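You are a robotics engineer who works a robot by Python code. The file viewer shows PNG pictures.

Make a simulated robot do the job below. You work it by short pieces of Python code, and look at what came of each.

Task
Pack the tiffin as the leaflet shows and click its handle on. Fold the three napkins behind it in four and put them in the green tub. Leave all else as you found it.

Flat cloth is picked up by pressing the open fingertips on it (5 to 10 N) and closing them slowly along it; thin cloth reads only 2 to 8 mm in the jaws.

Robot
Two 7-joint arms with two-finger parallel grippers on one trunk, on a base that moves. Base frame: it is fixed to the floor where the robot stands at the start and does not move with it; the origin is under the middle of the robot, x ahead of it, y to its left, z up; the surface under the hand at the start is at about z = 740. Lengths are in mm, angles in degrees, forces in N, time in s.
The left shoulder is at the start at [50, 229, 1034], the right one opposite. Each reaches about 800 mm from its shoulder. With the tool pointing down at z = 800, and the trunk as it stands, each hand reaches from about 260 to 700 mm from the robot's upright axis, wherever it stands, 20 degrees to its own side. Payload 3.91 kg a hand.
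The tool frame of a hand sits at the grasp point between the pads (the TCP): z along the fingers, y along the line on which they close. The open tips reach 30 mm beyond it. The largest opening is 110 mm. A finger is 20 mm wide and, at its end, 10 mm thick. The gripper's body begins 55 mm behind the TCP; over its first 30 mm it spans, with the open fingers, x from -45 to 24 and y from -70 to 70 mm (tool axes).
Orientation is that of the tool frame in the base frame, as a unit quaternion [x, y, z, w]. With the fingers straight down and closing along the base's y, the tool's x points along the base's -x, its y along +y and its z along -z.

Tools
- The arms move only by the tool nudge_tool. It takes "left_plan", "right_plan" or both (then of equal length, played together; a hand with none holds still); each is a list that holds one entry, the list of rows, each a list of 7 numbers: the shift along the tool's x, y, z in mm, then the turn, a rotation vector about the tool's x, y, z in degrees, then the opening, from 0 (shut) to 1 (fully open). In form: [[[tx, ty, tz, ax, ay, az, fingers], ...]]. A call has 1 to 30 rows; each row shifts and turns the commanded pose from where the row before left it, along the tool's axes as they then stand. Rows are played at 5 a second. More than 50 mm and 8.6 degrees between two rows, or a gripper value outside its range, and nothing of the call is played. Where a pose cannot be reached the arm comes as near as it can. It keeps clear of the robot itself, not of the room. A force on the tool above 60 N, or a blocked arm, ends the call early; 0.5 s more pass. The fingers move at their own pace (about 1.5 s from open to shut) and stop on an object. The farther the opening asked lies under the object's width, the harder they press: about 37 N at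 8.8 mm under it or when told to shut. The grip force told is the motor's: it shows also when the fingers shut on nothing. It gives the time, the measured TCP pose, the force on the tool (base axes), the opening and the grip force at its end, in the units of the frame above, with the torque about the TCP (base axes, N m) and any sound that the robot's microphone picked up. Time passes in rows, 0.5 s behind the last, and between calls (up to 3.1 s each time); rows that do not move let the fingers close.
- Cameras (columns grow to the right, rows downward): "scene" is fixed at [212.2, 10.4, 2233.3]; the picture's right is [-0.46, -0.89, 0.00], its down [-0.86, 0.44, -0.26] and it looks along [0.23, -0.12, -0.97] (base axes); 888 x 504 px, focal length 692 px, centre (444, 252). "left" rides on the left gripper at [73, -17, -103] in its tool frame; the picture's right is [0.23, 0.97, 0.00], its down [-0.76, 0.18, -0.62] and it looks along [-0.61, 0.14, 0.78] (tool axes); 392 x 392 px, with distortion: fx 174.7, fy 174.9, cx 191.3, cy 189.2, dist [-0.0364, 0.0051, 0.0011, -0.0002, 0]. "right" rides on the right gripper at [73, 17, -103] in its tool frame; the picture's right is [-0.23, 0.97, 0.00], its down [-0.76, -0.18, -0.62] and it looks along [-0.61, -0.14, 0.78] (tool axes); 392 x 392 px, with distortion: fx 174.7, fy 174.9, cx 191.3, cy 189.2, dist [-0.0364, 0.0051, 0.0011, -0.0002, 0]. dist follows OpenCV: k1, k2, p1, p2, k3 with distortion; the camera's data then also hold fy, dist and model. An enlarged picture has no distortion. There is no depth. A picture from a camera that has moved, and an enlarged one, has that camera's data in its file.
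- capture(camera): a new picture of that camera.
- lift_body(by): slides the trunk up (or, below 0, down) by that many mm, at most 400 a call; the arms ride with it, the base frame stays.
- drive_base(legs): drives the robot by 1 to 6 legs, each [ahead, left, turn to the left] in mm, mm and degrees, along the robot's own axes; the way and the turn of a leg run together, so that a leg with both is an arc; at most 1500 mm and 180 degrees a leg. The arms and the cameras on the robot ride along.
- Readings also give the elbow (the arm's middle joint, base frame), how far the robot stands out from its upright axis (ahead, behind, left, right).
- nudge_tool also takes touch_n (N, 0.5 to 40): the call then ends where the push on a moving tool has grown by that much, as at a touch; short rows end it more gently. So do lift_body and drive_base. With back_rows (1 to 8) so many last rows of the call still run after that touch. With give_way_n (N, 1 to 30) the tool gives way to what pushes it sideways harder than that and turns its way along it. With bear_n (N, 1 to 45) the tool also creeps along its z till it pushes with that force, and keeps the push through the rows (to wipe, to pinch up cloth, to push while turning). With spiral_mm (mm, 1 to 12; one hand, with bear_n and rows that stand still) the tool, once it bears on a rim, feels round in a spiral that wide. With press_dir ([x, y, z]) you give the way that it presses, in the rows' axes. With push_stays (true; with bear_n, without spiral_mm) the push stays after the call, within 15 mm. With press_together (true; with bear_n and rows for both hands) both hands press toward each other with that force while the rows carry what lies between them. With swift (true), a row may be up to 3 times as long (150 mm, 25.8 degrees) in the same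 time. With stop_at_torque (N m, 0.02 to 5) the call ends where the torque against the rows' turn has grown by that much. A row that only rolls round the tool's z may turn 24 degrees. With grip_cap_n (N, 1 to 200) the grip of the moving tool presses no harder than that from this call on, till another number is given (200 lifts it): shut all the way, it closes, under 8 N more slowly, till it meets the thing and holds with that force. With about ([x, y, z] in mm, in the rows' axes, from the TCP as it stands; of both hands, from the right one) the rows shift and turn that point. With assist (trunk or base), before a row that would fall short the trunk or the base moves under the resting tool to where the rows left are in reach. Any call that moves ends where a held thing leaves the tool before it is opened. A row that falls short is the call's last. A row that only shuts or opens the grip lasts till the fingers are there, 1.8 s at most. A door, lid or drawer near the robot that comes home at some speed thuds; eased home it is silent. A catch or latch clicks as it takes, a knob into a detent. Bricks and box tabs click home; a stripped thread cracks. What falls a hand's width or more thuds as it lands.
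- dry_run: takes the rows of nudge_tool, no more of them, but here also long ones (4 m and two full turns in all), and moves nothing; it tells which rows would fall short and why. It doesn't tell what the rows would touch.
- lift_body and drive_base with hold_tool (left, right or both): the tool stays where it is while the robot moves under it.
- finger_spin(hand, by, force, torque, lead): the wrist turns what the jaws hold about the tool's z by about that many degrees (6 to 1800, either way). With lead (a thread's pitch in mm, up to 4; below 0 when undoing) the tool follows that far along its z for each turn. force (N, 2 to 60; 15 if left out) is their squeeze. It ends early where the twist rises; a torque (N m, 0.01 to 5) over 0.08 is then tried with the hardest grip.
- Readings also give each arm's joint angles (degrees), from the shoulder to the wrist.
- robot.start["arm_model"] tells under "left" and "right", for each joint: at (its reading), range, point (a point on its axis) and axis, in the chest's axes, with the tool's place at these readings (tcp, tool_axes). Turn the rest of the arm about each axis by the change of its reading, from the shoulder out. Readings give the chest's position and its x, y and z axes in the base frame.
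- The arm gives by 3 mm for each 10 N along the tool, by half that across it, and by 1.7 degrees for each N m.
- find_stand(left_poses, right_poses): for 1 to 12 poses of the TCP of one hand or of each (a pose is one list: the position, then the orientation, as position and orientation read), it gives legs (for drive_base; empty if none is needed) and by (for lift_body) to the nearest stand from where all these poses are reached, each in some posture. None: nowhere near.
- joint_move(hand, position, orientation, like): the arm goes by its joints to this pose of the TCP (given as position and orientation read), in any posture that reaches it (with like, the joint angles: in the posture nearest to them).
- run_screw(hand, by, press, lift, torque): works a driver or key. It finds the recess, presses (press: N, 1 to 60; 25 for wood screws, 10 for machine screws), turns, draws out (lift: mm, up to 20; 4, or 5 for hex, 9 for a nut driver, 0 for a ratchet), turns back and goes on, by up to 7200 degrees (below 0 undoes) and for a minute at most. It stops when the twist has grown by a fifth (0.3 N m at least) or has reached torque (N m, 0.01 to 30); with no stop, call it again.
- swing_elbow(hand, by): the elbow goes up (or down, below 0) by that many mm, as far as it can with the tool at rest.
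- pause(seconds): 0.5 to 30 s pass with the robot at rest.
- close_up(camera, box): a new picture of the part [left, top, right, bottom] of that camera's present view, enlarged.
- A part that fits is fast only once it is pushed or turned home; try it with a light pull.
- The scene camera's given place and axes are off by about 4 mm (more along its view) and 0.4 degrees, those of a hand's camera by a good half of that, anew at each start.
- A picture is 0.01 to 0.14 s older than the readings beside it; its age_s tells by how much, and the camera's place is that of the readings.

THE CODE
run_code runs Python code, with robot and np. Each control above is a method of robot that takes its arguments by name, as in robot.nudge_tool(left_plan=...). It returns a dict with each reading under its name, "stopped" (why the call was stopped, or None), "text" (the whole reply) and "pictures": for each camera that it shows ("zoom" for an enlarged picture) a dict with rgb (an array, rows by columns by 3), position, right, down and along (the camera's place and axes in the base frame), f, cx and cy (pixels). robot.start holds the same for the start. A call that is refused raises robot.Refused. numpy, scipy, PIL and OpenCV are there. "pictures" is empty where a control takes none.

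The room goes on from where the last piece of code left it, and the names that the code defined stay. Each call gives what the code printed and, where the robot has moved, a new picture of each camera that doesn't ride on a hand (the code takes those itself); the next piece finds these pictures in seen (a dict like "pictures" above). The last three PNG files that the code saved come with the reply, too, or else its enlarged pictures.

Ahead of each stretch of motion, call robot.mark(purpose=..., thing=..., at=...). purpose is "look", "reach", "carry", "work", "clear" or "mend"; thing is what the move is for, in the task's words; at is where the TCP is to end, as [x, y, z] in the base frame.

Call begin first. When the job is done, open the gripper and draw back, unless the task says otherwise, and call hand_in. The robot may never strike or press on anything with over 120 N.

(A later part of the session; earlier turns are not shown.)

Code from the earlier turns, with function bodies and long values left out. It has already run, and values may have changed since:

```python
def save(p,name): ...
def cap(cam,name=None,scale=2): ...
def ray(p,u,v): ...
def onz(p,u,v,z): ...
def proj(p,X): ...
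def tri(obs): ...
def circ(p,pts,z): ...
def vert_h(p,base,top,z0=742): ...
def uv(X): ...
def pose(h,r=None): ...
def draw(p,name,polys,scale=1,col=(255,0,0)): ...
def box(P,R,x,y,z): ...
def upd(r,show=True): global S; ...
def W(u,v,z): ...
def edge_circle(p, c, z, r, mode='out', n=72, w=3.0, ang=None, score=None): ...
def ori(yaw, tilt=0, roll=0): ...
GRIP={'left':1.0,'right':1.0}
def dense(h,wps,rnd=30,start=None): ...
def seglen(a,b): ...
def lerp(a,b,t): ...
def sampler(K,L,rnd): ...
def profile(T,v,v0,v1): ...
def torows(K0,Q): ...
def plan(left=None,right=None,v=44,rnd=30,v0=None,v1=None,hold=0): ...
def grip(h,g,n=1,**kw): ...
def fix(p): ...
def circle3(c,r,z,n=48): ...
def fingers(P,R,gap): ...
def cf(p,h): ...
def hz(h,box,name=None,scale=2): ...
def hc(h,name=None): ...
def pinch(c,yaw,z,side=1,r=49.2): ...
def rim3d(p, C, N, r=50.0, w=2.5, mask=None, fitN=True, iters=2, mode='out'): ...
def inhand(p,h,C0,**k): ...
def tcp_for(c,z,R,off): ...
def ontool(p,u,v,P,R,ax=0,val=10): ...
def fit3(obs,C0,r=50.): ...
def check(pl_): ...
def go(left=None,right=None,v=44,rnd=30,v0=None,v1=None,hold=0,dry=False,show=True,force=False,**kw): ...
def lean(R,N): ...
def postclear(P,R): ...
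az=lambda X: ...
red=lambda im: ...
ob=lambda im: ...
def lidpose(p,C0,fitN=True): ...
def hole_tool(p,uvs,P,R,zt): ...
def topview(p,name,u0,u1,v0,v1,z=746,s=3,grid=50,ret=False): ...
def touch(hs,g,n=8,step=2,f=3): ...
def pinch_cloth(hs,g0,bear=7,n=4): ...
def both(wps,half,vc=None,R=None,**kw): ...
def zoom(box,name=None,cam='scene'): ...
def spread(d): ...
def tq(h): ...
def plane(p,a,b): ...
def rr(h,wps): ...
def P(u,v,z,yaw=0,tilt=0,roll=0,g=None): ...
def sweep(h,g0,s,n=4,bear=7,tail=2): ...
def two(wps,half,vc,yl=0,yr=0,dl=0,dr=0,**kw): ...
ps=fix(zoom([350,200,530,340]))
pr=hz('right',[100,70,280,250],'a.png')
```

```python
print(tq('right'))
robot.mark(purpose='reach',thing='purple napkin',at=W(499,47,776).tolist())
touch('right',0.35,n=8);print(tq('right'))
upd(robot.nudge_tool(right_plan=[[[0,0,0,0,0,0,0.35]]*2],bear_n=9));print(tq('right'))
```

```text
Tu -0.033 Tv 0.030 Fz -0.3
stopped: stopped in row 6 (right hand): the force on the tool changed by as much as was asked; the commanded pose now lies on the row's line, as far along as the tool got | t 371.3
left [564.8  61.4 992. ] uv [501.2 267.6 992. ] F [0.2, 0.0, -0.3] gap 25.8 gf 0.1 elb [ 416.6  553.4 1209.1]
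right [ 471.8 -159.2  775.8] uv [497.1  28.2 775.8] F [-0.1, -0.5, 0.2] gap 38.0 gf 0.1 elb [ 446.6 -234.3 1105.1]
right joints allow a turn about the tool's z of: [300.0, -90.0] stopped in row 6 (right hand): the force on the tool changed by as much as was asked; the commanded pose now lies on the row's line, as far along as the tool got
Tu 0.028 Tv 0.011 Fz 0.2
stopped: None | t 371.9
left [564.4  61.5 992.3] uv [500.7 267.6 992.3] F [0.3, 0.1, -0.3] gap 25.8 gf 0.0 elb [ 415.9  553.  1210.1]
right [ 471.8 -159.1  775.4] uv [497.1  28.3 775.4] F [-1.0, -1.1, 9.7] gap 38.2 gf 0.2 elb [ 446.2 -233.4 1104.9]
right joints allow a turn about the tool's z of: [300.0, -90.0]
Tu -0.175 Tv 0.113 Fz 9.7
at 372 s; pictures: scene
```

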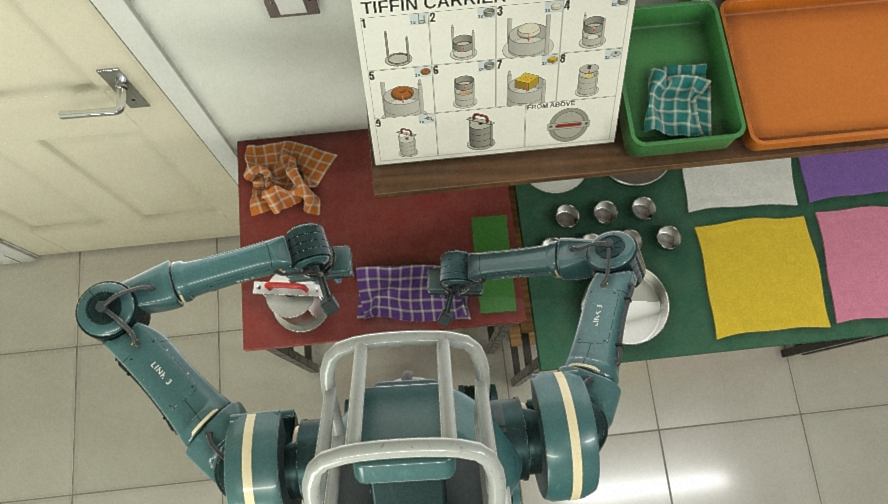

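```python
g0=0.35;n=5
rows=[[0,0,0,0.45,0,0,g0],[0,0,0,0,0,0,g0]]+[[0,g0*55/n,0,0,0,0,max(0.0,g0*(1-(i+1)/n))] for i in range(n)]+[[0,0,0,0,0,0,0.0]]*2
upd(robot.nudge_tool(right_plan=[rows],bear_n=9));GRIP['right']=0.0;print(tq('right'))
pr=hz('right',[70,50,310,290],'a.png'); pl=hz('left',[0,20,170,190],'c.png')
```

```text
stopped: None | t 373.9
left [564.5  61.4 992.2] uv [500.9 267.5 992.2] F [0.4, -0.2, -0.2] gap 25.8 gf 0.0 elb [ 416.6  553.3 1209. ]
right [ 480.9 -142.8  775.6] uv [499.5  46.8 775.6] F [-0.5, -2.3, 9.2] gap 2.3 gf 16.0 elb [ 452.7 -216.8 1101.2]
right joints allow a turn about the tool's z of: [300.0, -90.0]
Tu -0.026 Tv 0.011 Fz 9.2
at 374 s; pictures: scene, a.png, c.png
```

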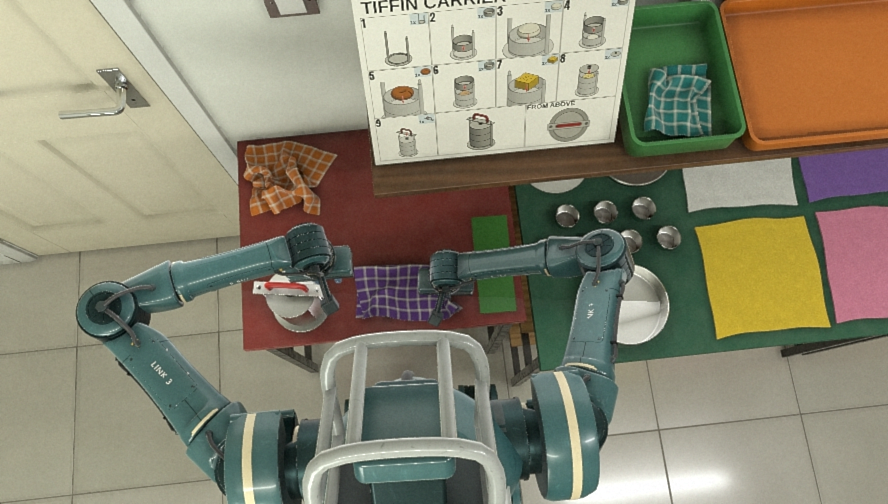

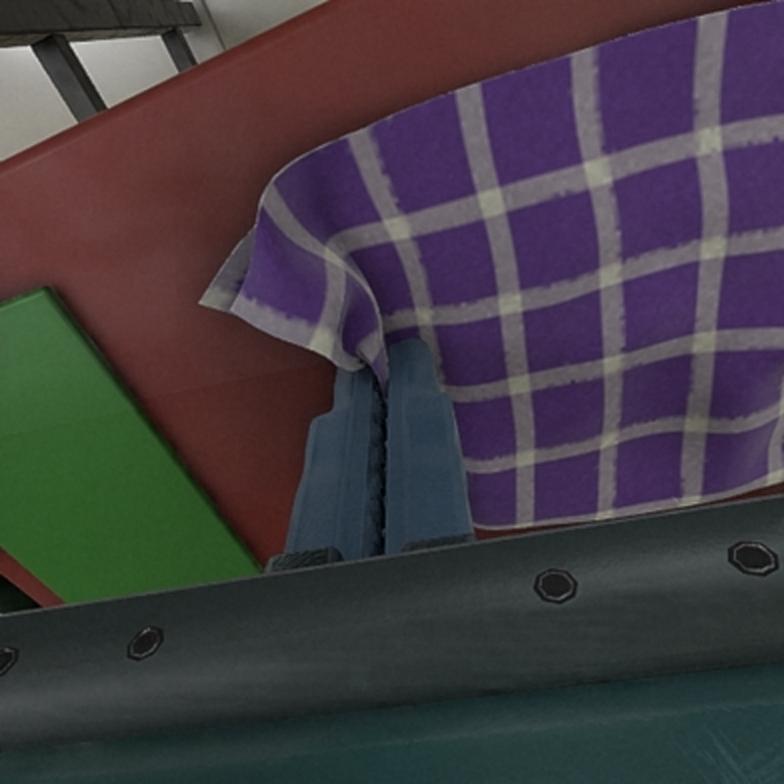

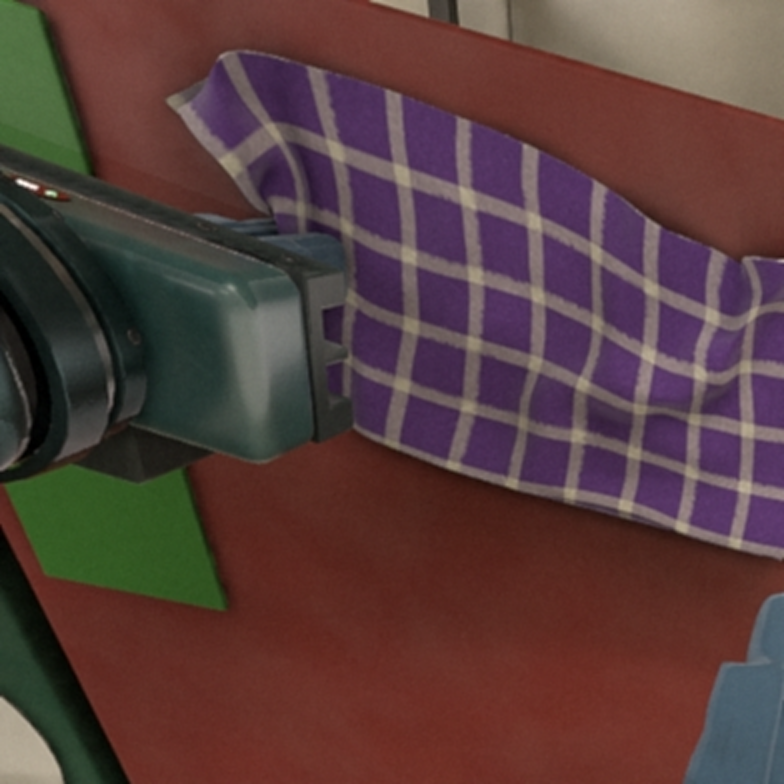

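```python
robot.mark(purpose='work',thing='purple napkin',at=W(505,60,835).tolist())
go(right=[P(500,47,798,-7,0,0,0.0),P(505,60,835,-5)],v=20,v0=6)
hz('right',[70,50,310,290],'a.png'); hz('left',[0,20,170,190],'b.png'); zoom([350,200,530,340],'c.png')
```

```text
stopped: None | t 375.4
left [564.9  61.3 992.1] uv [501.3 267.6 992.1] F [0.2, 0.1, -0.4] gap 25.8 gf 0.0 elb [ 416.6  553.3 1209. ]
right [ 491.2 -132.   831.7] uv [505.   60.7 831.7] F [-0.2, -0.2, -0.1] gap 2.3 gf 16.6 elb [ 461.5 -215.3 1129.9]
right joints allow a turn about the tool's z of: [300.0, -80.0]
at 375 s; pictures: scene, a.png, b.png, c.png
```

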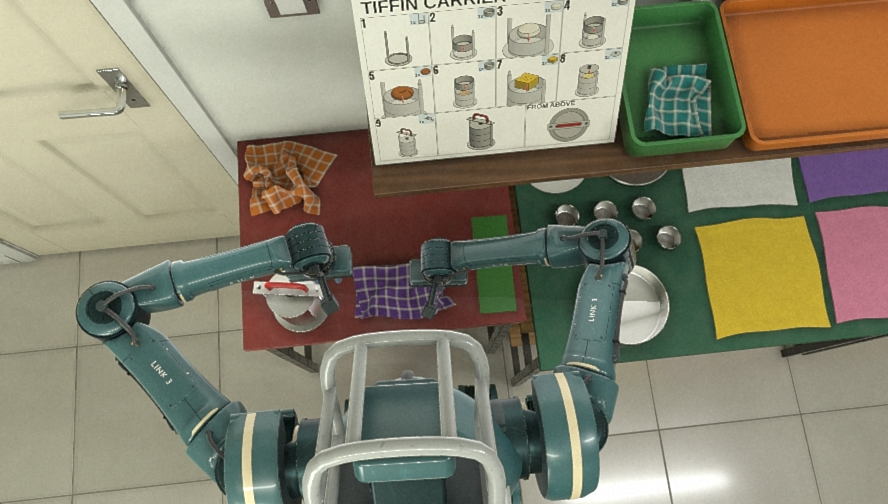

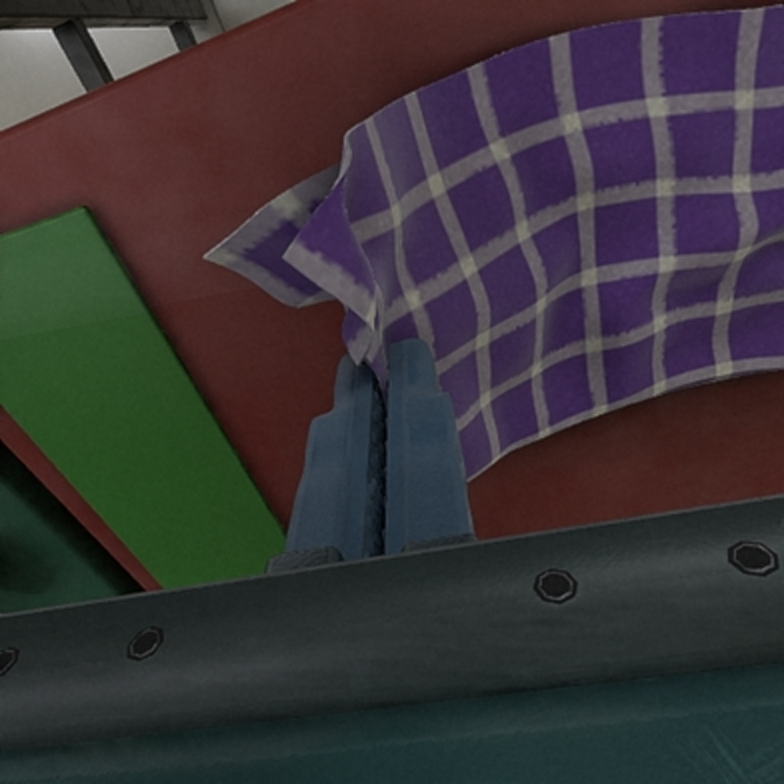

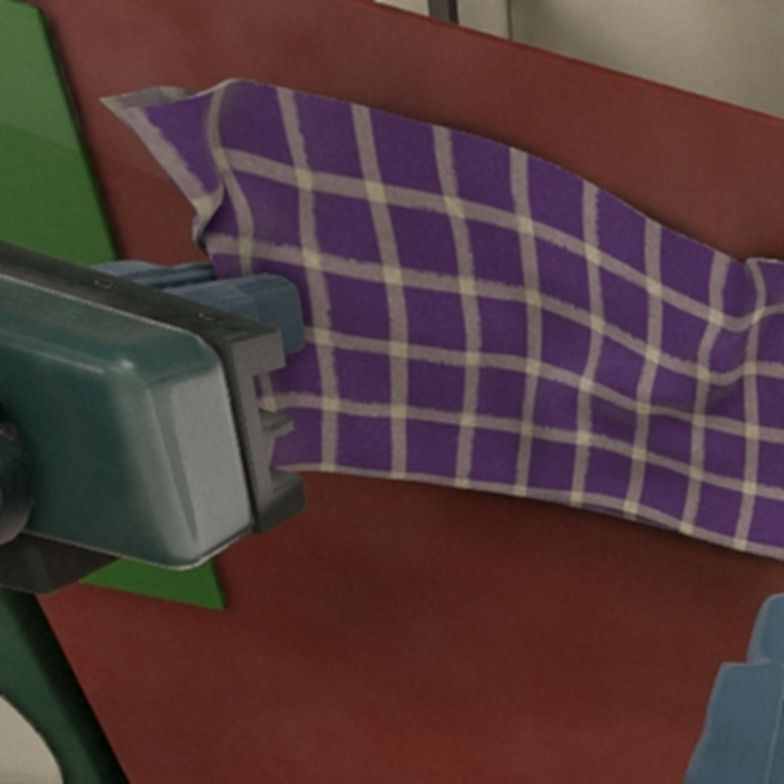

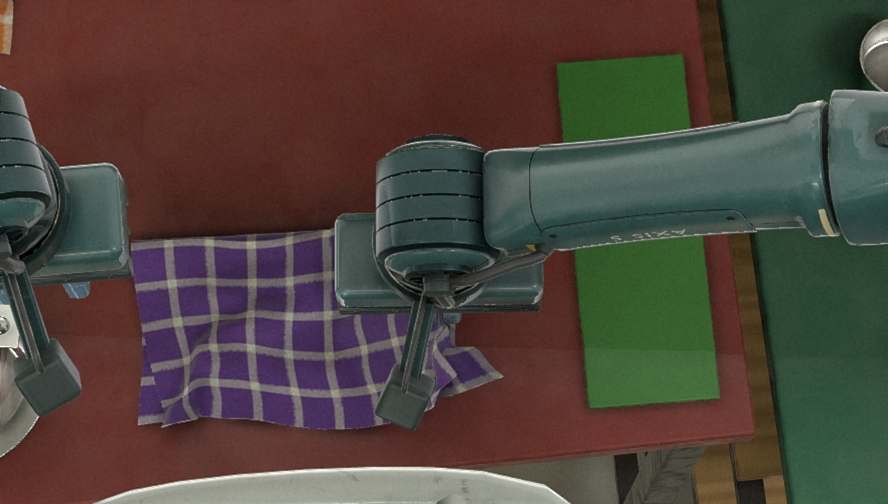

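```python
robot.mark(purpose='work',thing='purple napkin',at=W(515,5,992).tolist())
go(right=[P(510,65,915,-3,0,0,0.0),P(515,8,992,0)],v=28,rnd=30)
pr=hz('right',[70,50,310,290],'a.png'); pl=hz('left',[0,20,200,220],'b.png'); ps=fix(zoom([390,200,530,340],'c.png'))
```

```text
stopped: None | t 377.7
left [564.9  61.3 992. ] uv [501.3 267.6 992. ] F [0.4, 0.2, -0.6] gap 25.8 gf 0.0 elb [ 415.7  553.  1209. ]
right [ 480.6 -184.4  991.8] uv [514.7   8.1 991.8] F [0.1, -0.7, -0.5] gap 2.3 gf 16.2 elb [ 434.7 -280.1 1213. ]
right joints allow a turn about the tool's z of: [270.0, -70.0]
at 379 s; pictures: scene, a.png, b.png, c.png
```

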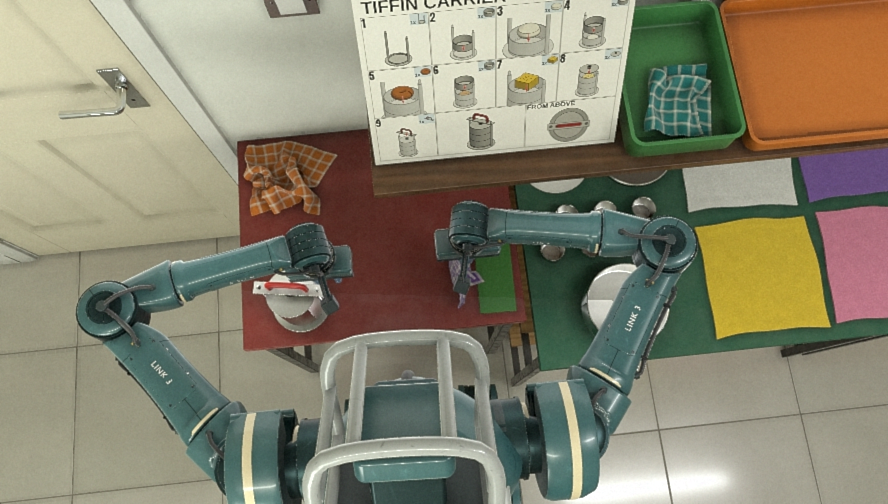

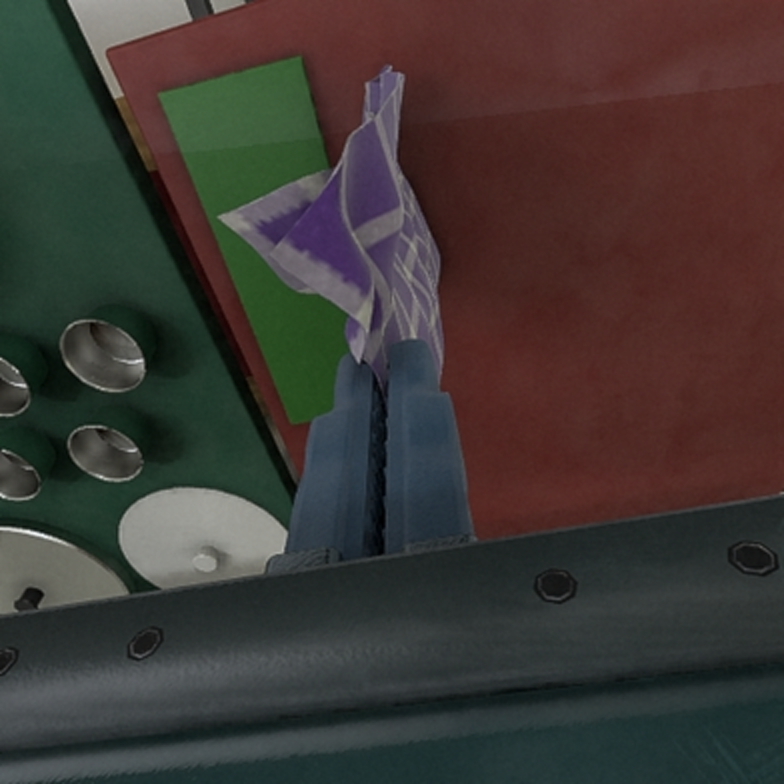

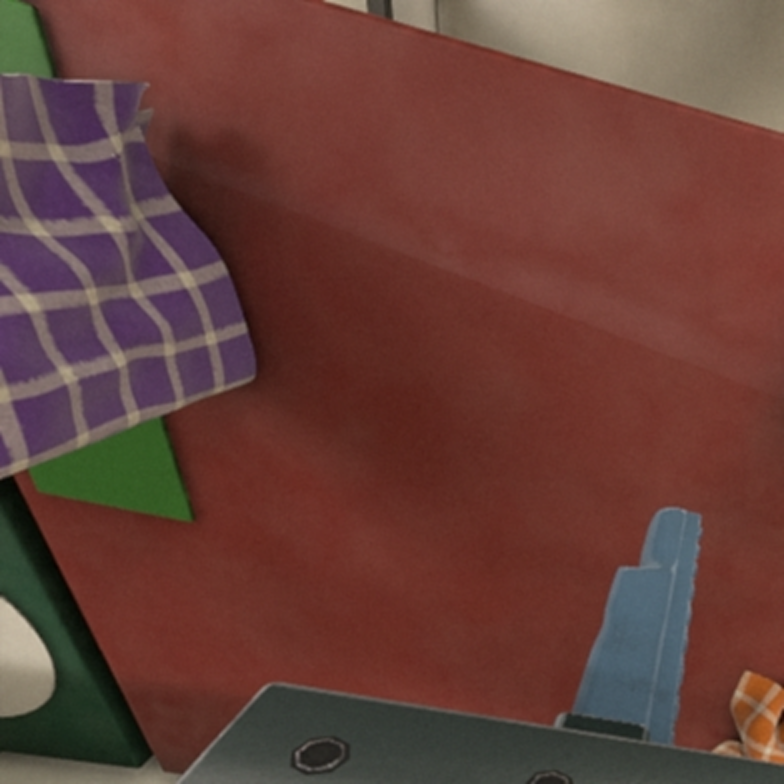

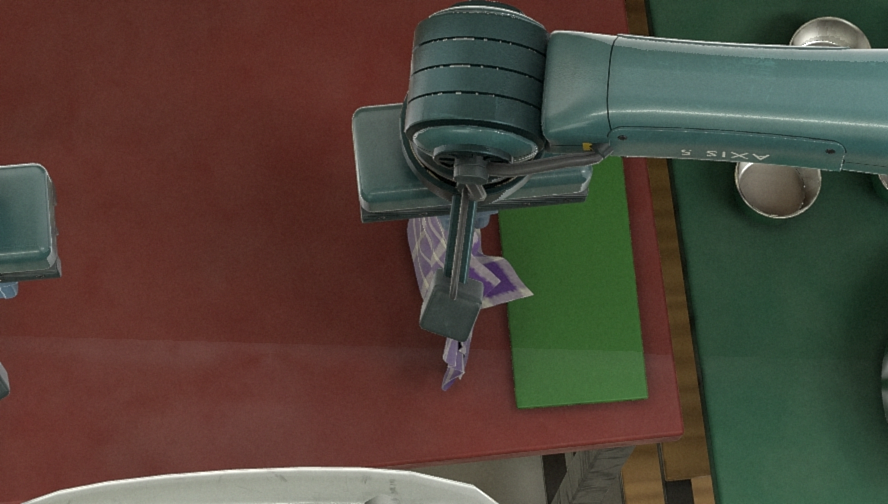

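```python
for obs in ([(pr,388/2,66/2),(pl,149/2,84/2)],[(ps,408,222),(pl,255/2,378/2)]):
    X,e=tri(obs);print(uv(X),e)
robot.mark(purpose='work',thing='purple napkin',at=W(520,138,872).tolist())
go(right=[P(520,24,966,0,0,0,0.0),P(520,80,948),P(520,122,915),P(520,138,872)],v=22,rnd=15)
pr=hz('right',[50,30,330,310],'a.png'); pl=hz('left',[0,20,200,220],'b.png'); topview(pr,'c.png',430,620,0,200,z=747,s=4,grid=25)
```

```text
[458.8  17.9 754.7] [0.8, 0.8]
[566.4  29.1 748.8] [3.3, 3.3]
stopped: None | t 381.2
left [564.9  61.3 992. ] uv [501.3 267.6 992. ] F [0.0, 0.1, -1.0] gap 25.8 gf 0.1 elb [ 415.7  553.  1209. ]
right [534.3 -65.8 872.1] uv [520.3 138.2 872.1] F [0.6, 0.1, -0.2] gap 2.3 gf 15.8 elb [ 483.2 -148.5 1145.9]
right joints allow a turn about the tool's z of: [290.0, -80.0]
at 382 s; pictures: scene, a.png, b.png, c.png
```

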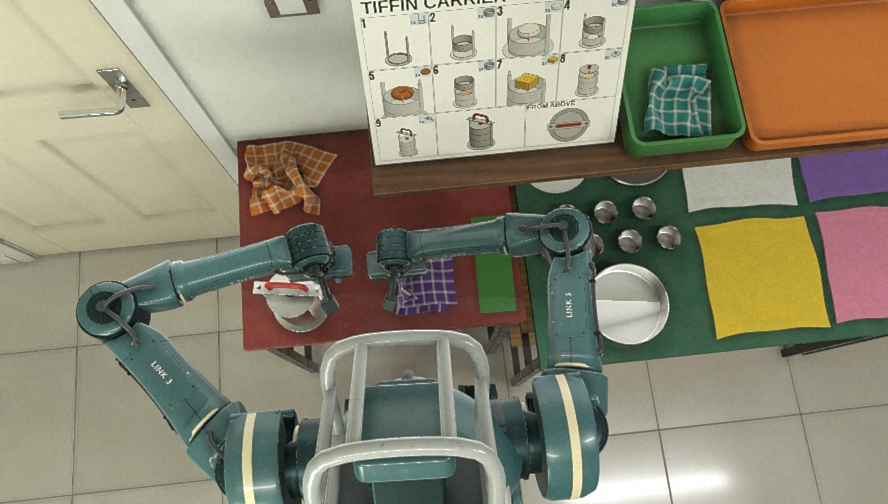

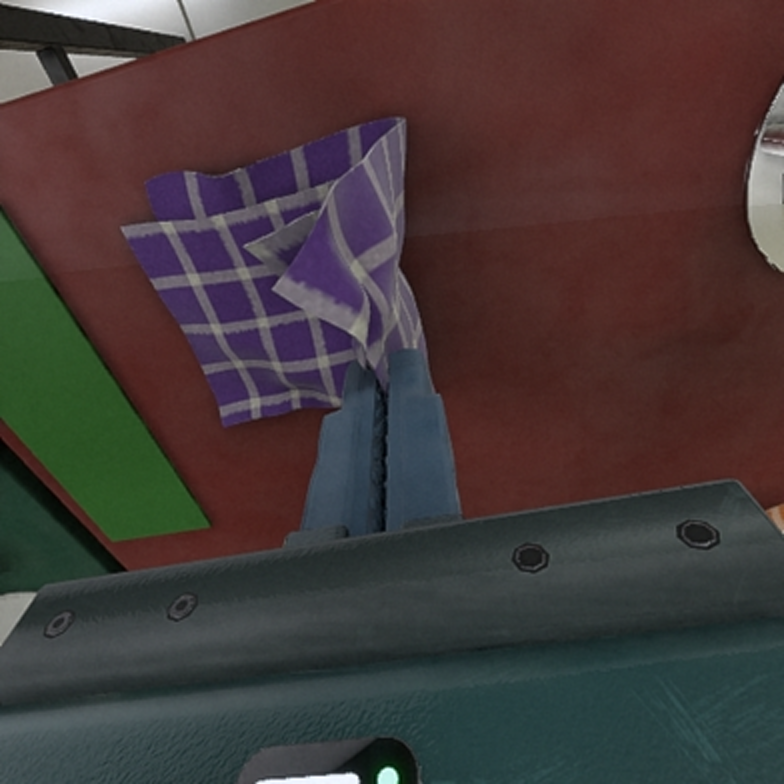

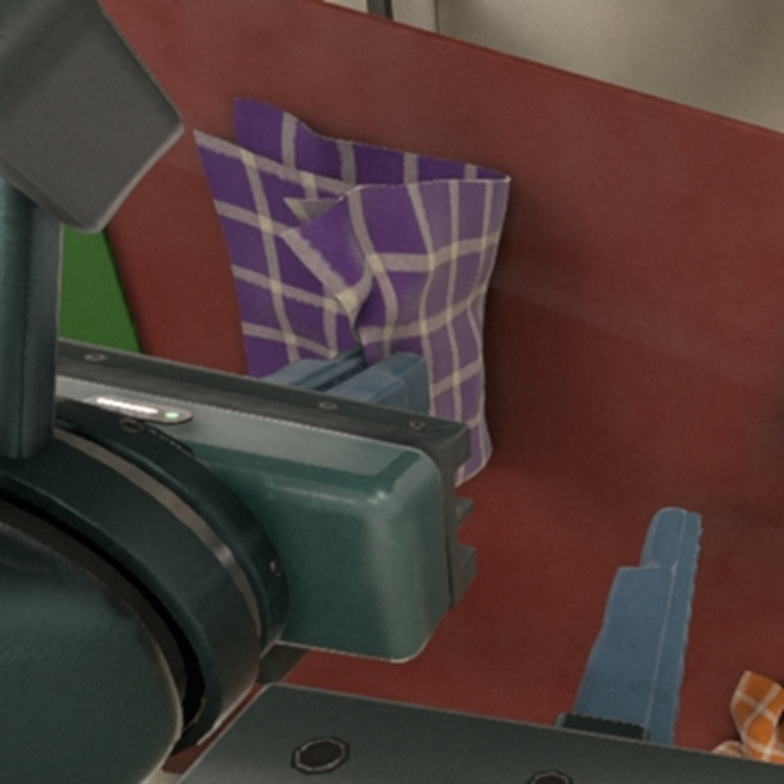

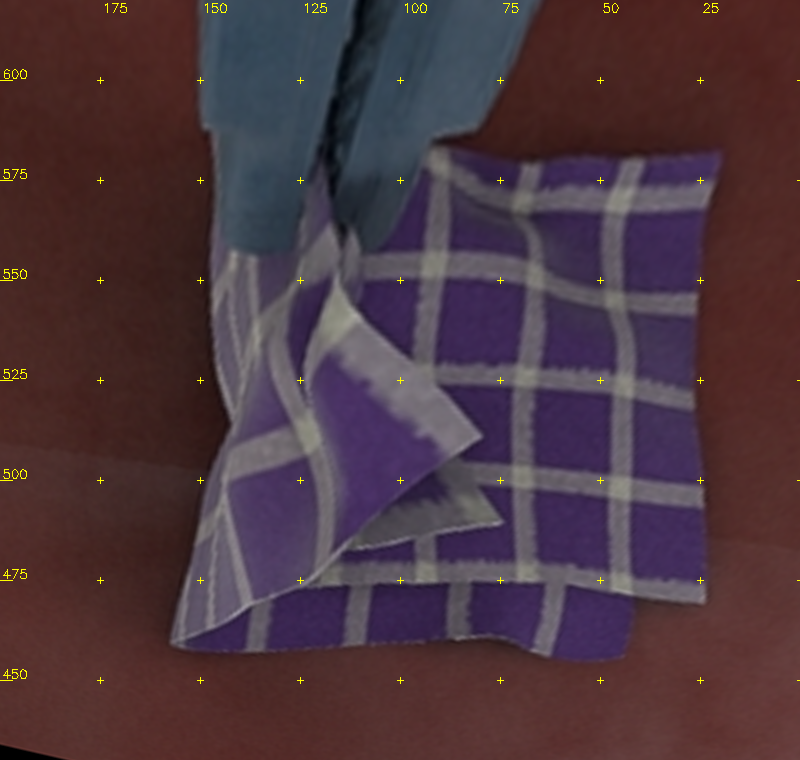

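```python
robot.mark(purpose='work',thing='purple napkin',at=W(524,72,786).tolist())
go(right=[P(522,118,842,0,0,0,0.0),P(524,84,820),P(524,62,805),P(524,72,786)],v=18,rnd=10)
pr=hz('right',[50,30,330,310],'a.png'); pl=hz('left',[0,20,200,220],'b.png'); topview(pr,'c.png',430,620,0,200,z=750,s=4,grid=25)
```

```text
stopped: None | t 383.9
left [564.8  61.3 992.1] uv [501.2 267.5 992.1] F [0.1, -0.1, -0.6] gap 25.8 gf 0.1 elb [ 415.7  553.  1209. ]
right [ 512.4 -127.9  786.5] uv [523.1  72.4 786.5] F [-0.2, -0.6, 0.6] gap 2.3 gf 15.6 elb [ 464.  -191.9 1108. ]
right joints allow a turn about the tool's z of: [310.0, -70.0]
at 384 s; pictures: scene, a.png, b.png, c.png
```

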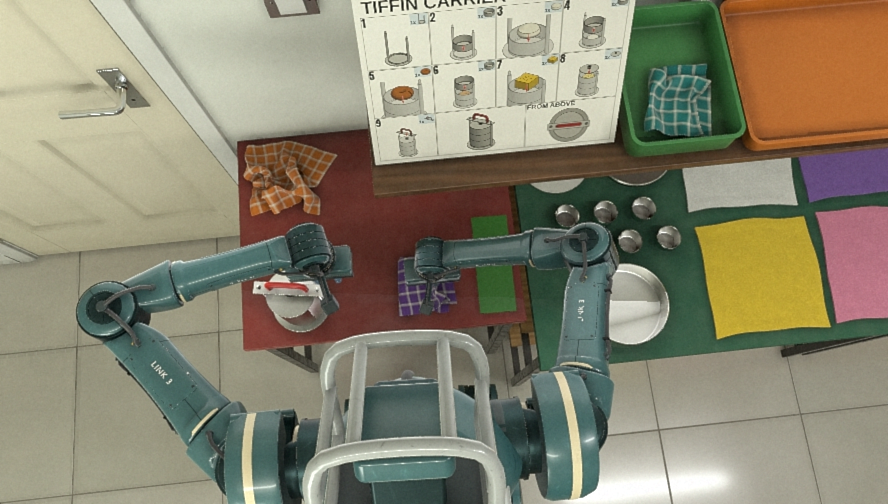

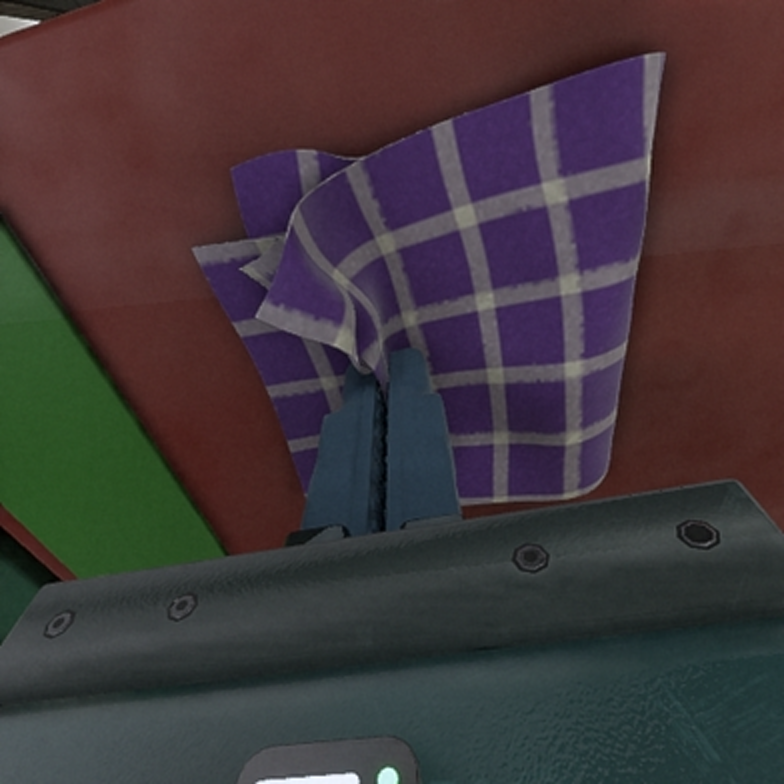

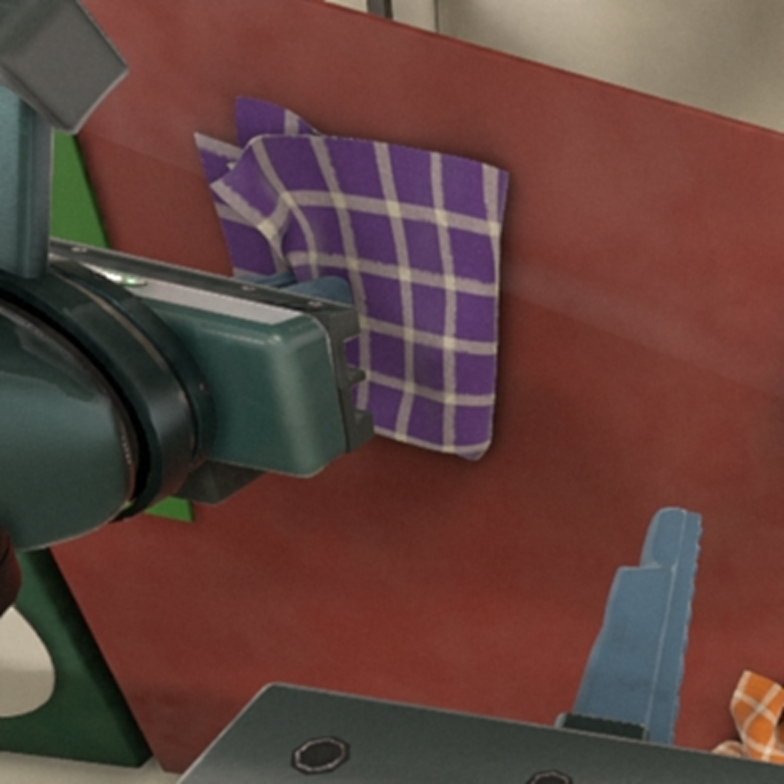

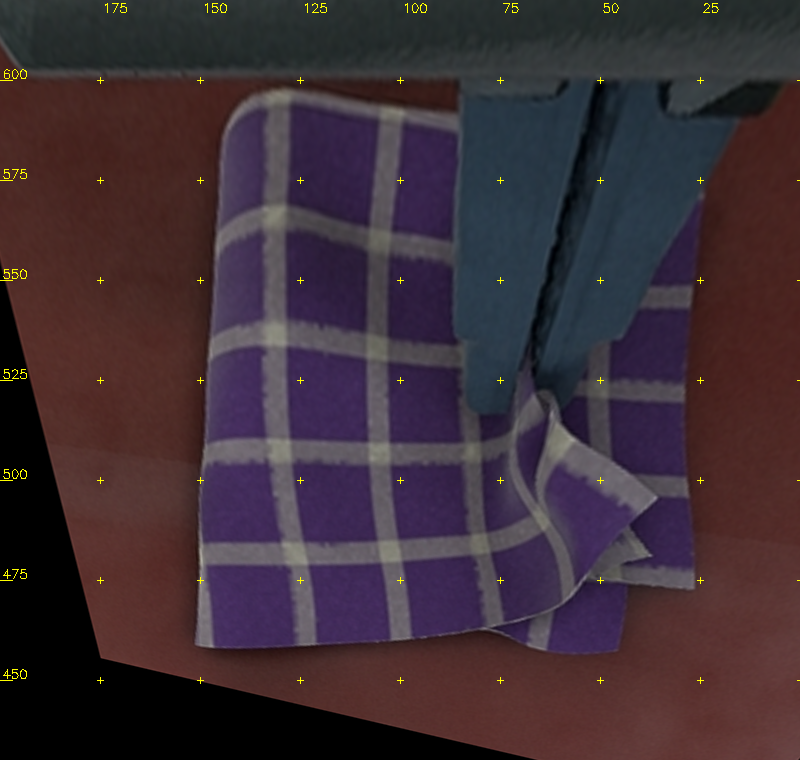

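```python
robot.mark(purpose='work',thing='purple napkin',at=W(524,53,778).tolist())
touch('right',0.0,n=7,f=2.5)
upd(robot.nudge_tool(**spread({'right':(0.0,0.35,-1)}),bear_n=3)); print(tq('right'))
pr=hz('right',[70,50,310,290],'a.png'); pl=hz('left',[20,20,160,160],'b.png'); topview(pr,'c.png',430,620,0,200,z=750,s=4,grid=25)
```

```text
stopped: stopped in row 7 (right hand): the force on the tool changed by as much as was asked; the commanded pose now lies on the row's line, as far along as the tool got | t 385.8
left [564.8  61.4 992. ] uv [501.2 267.6 992. ] F [0.0, 0.0, -0.5] gap 25.8 gf 0.1 elb [ 415.7  553.  1209. ]
right [ 513.1 -128.6  777.1] uv [524.   72.  777.1] F [-0.1, -0.1, 0.7] gap 2.3 gf 16.1 elb [ 463.3 -190.1 1102. ]
right joints allow a turn about the tool's z of: [310.0, -70.0] stopped in row 7 (right hand): the force on the tool changed by as much as was asked; the commanded pose now lies on the row's line, as far along as the tool got
stopped: None | t 387.0
left [564.8  61.4 992.1] uv [501.2 267.6 992.1] F [0.0, -0.1, -1.0] gap 25.8 gf 0.1 elb [ 415.7  553.  1209. ]
right [ 505.6 -144.7  776.9] uv [523.1  54.3 776.9] F [0.4, 0.7, 3.0] gap 38.9 gf 0.1 elb [ 458.9 -205.8 1105.2]
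right joints allow a turn about the tool's z of: [310.0, -70.0]
Tu -0.061 Tv -0.035 Fz 3.0
at 387 s; pictures: scene, a.png, b.png, c.png
```

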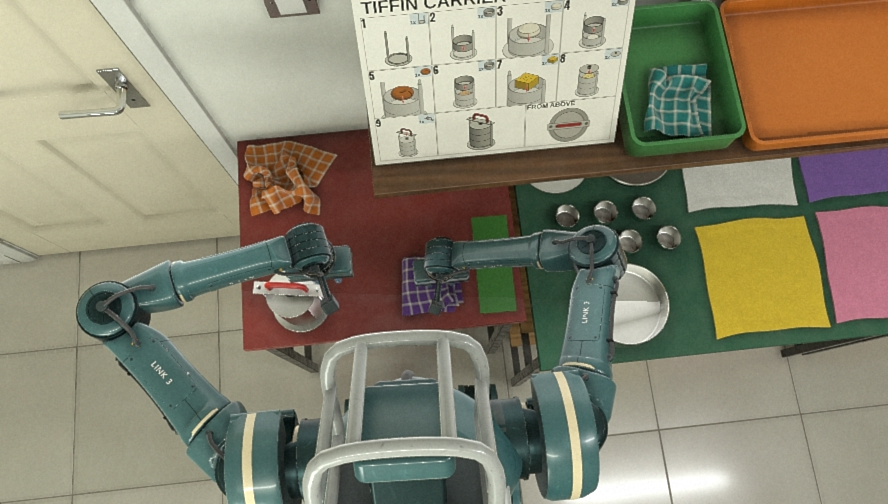

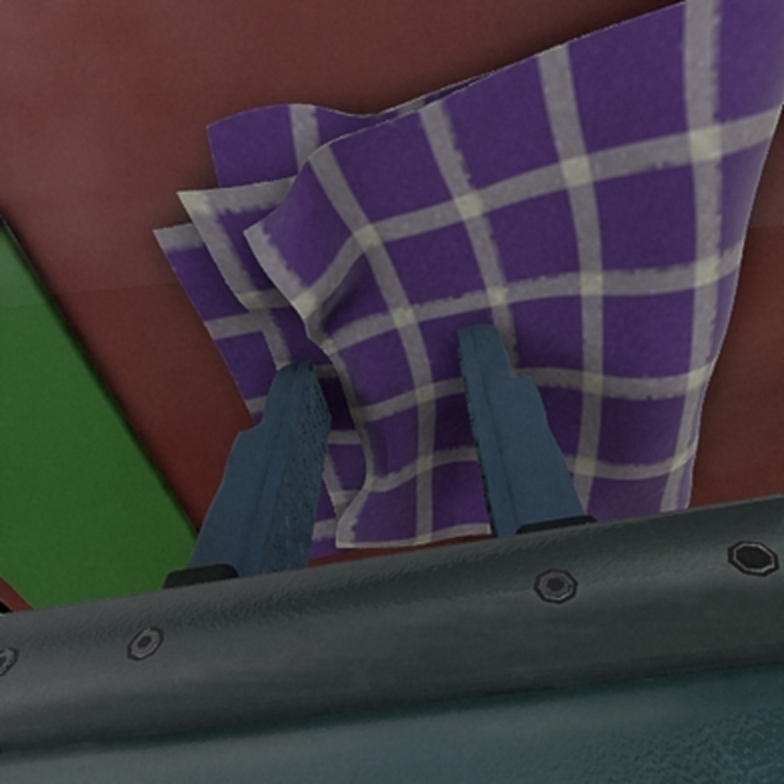

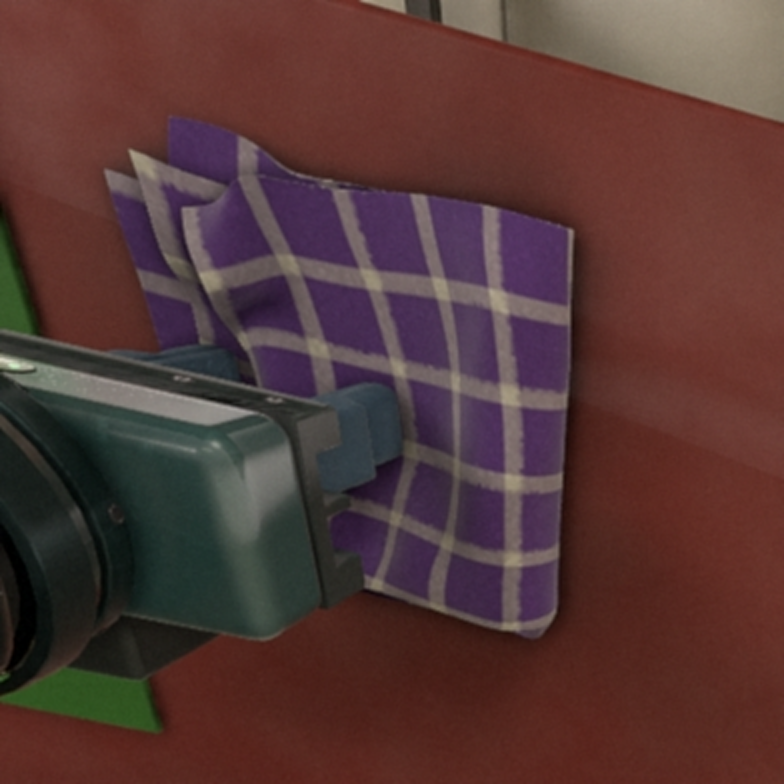

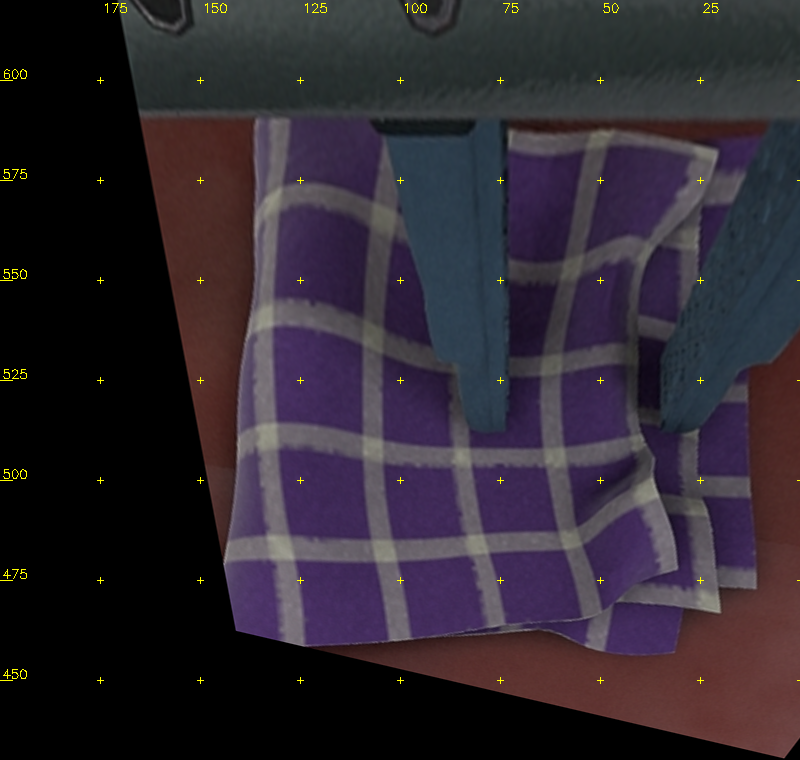

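```python
robot.mark(purpose='reach',thing='purple napkin',at=W(523,130,808).tolist())
go(right=[P(523,55,802,0,0,0,0.35),P(523,95,818,0,0,-1,0.3),P(523,130,810,0,0,-2.5,0.28)],v=28,rnd=15)
pr=hz('right',[30,20,330,320],'a.png'); topview(pr,'b.png',430,620,-10,190,z=750,s=4,grid=25); ps=fix(zoom([370,230,490,330],'c.png'))
```

```text
stopped: None | t 388.7
left [564.9  61.2 992.1] uv [501.3 267.5 992.1] F [0.0, 0.0, -0.6] gap 25.8 gf 0.0 elb [ 416.6  553.2 1208.9]
right [533.8 -76.  808.7] uv [523.6 128.6 808.7] F [0.2, 0.0, -0.1] gap 32.0 gf 0.1 elb [ 477.4 -136.7 1112.1]
right joints allow a turn about the tool's z of: [300.0, -70.0]
at 389 s; pictures: scene, a.png, b.png, c.png
```

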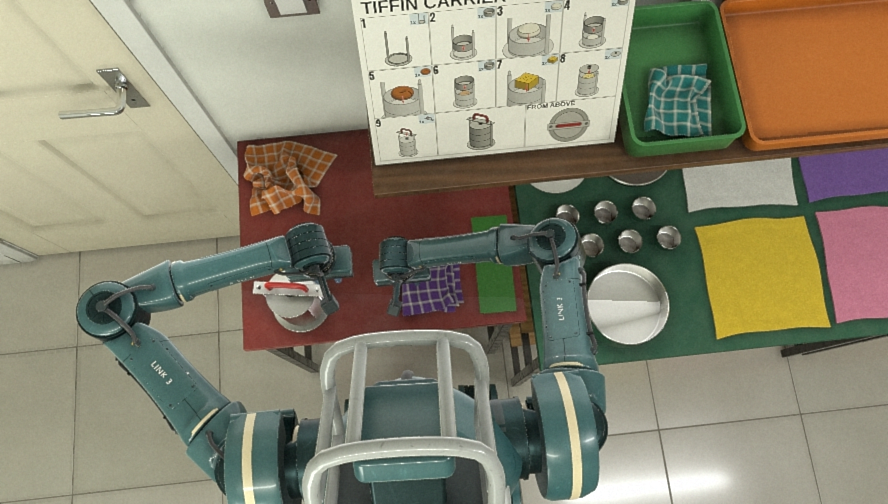

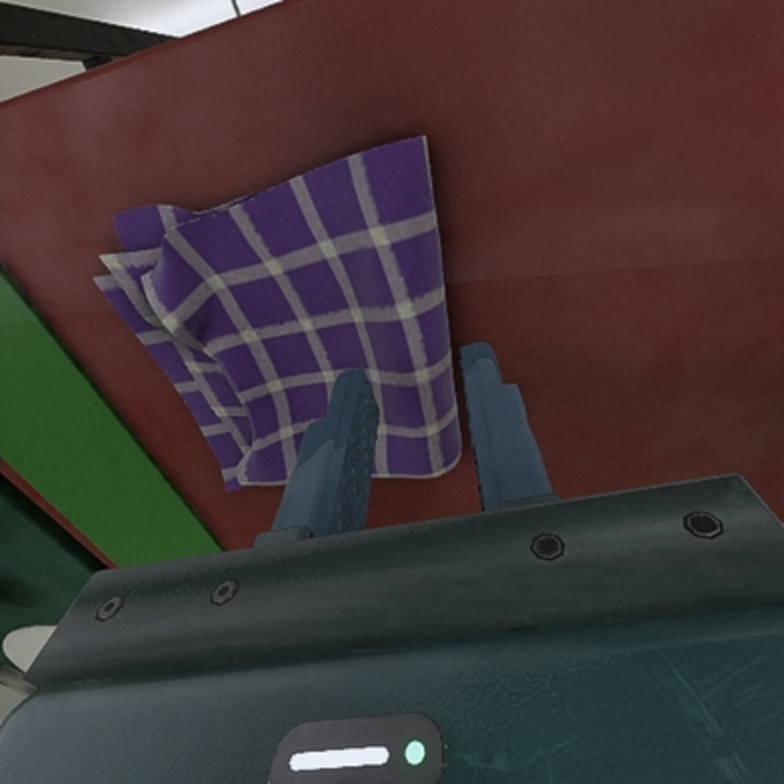

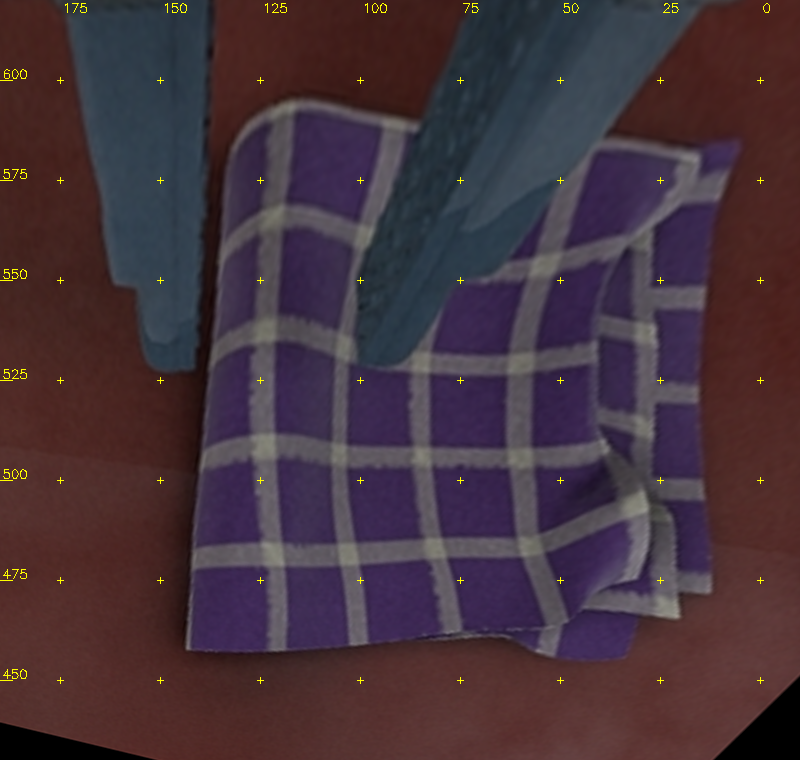

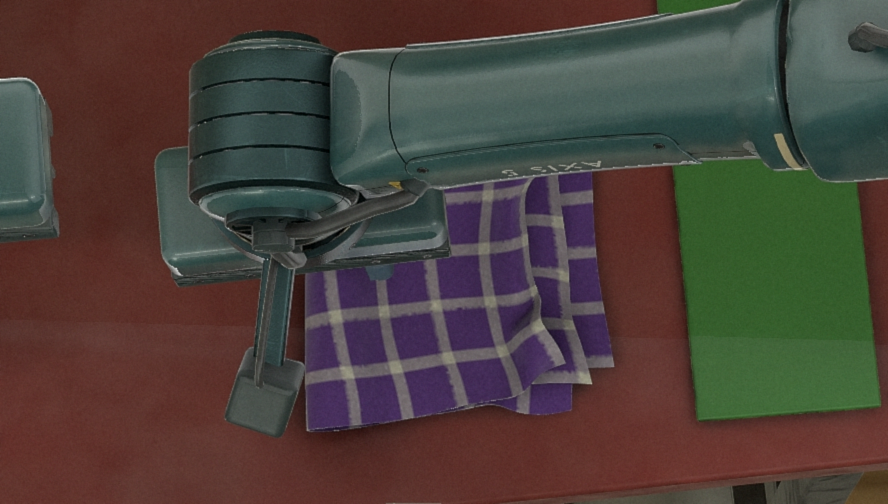

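```python
robot.mark(purpose='reach',thing='purple napkin',at=W(523,116,776).tolist())
go(right=[P(523,131,785,-3,0,-2.5,0.28)],v=22,show=False)
touch('right',0.28,n=7)
sweep('right',0.28,-1,n=5,bear=7,tail=3); print(tq('right'))
pr=hz('right',[50,30,330,310],'a.png'); pl=hz('left',[0,20,200,220],'b.png')
```

```text
stopped: stopped in row 7 (right hand): the force on the tool changed by as much as was asked; the commanded pose now lies on the row's line, as far along as the tool got | t 391.6
left [564.8  61.3 992. ] uv [501.2 267.5 992. ] F [0.3, 0.0, -0.5] gap 25.8 gf 0.0 elb [ 415.7  552.9 1209.1]
right [534.5 -72.8 776. ] uv [523.1 131.8 776. ] F [0.0, -0.5, 0.9] gap 32.0 gf 0.5 elb [ 471.6 -127.3 1092. ]
right joints allow a turn about the tool's z of: [300.0, -80.0] stopped in row 7 (right hand): the force on the tool changed by as much as was asked; the commanded pose now lies on the row's line, as far along as the tool got
stopped: None | t 393.8
left [564.5  61.5 992.3] uv [500.8 267.6 992.3] F [0.0, 0.0, -0.7] gap 25.8 gf 0.1 elb [ 415.7  552.9 1209.1]
right [528.8 -86.4 777.3] uv [522.9 117.  777.3] F [-0.3, 1.5, 8.2] gap 8.7 gf 31.0 elb [ 470.8 -141.6 1095. ]
right joints allow a turn about the tool's z of: [300.0, -80.0]
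Tu -0.080 Tv 0.011 Fz 8.2
at 394 s; pictures: scene, a.png, b.png
```

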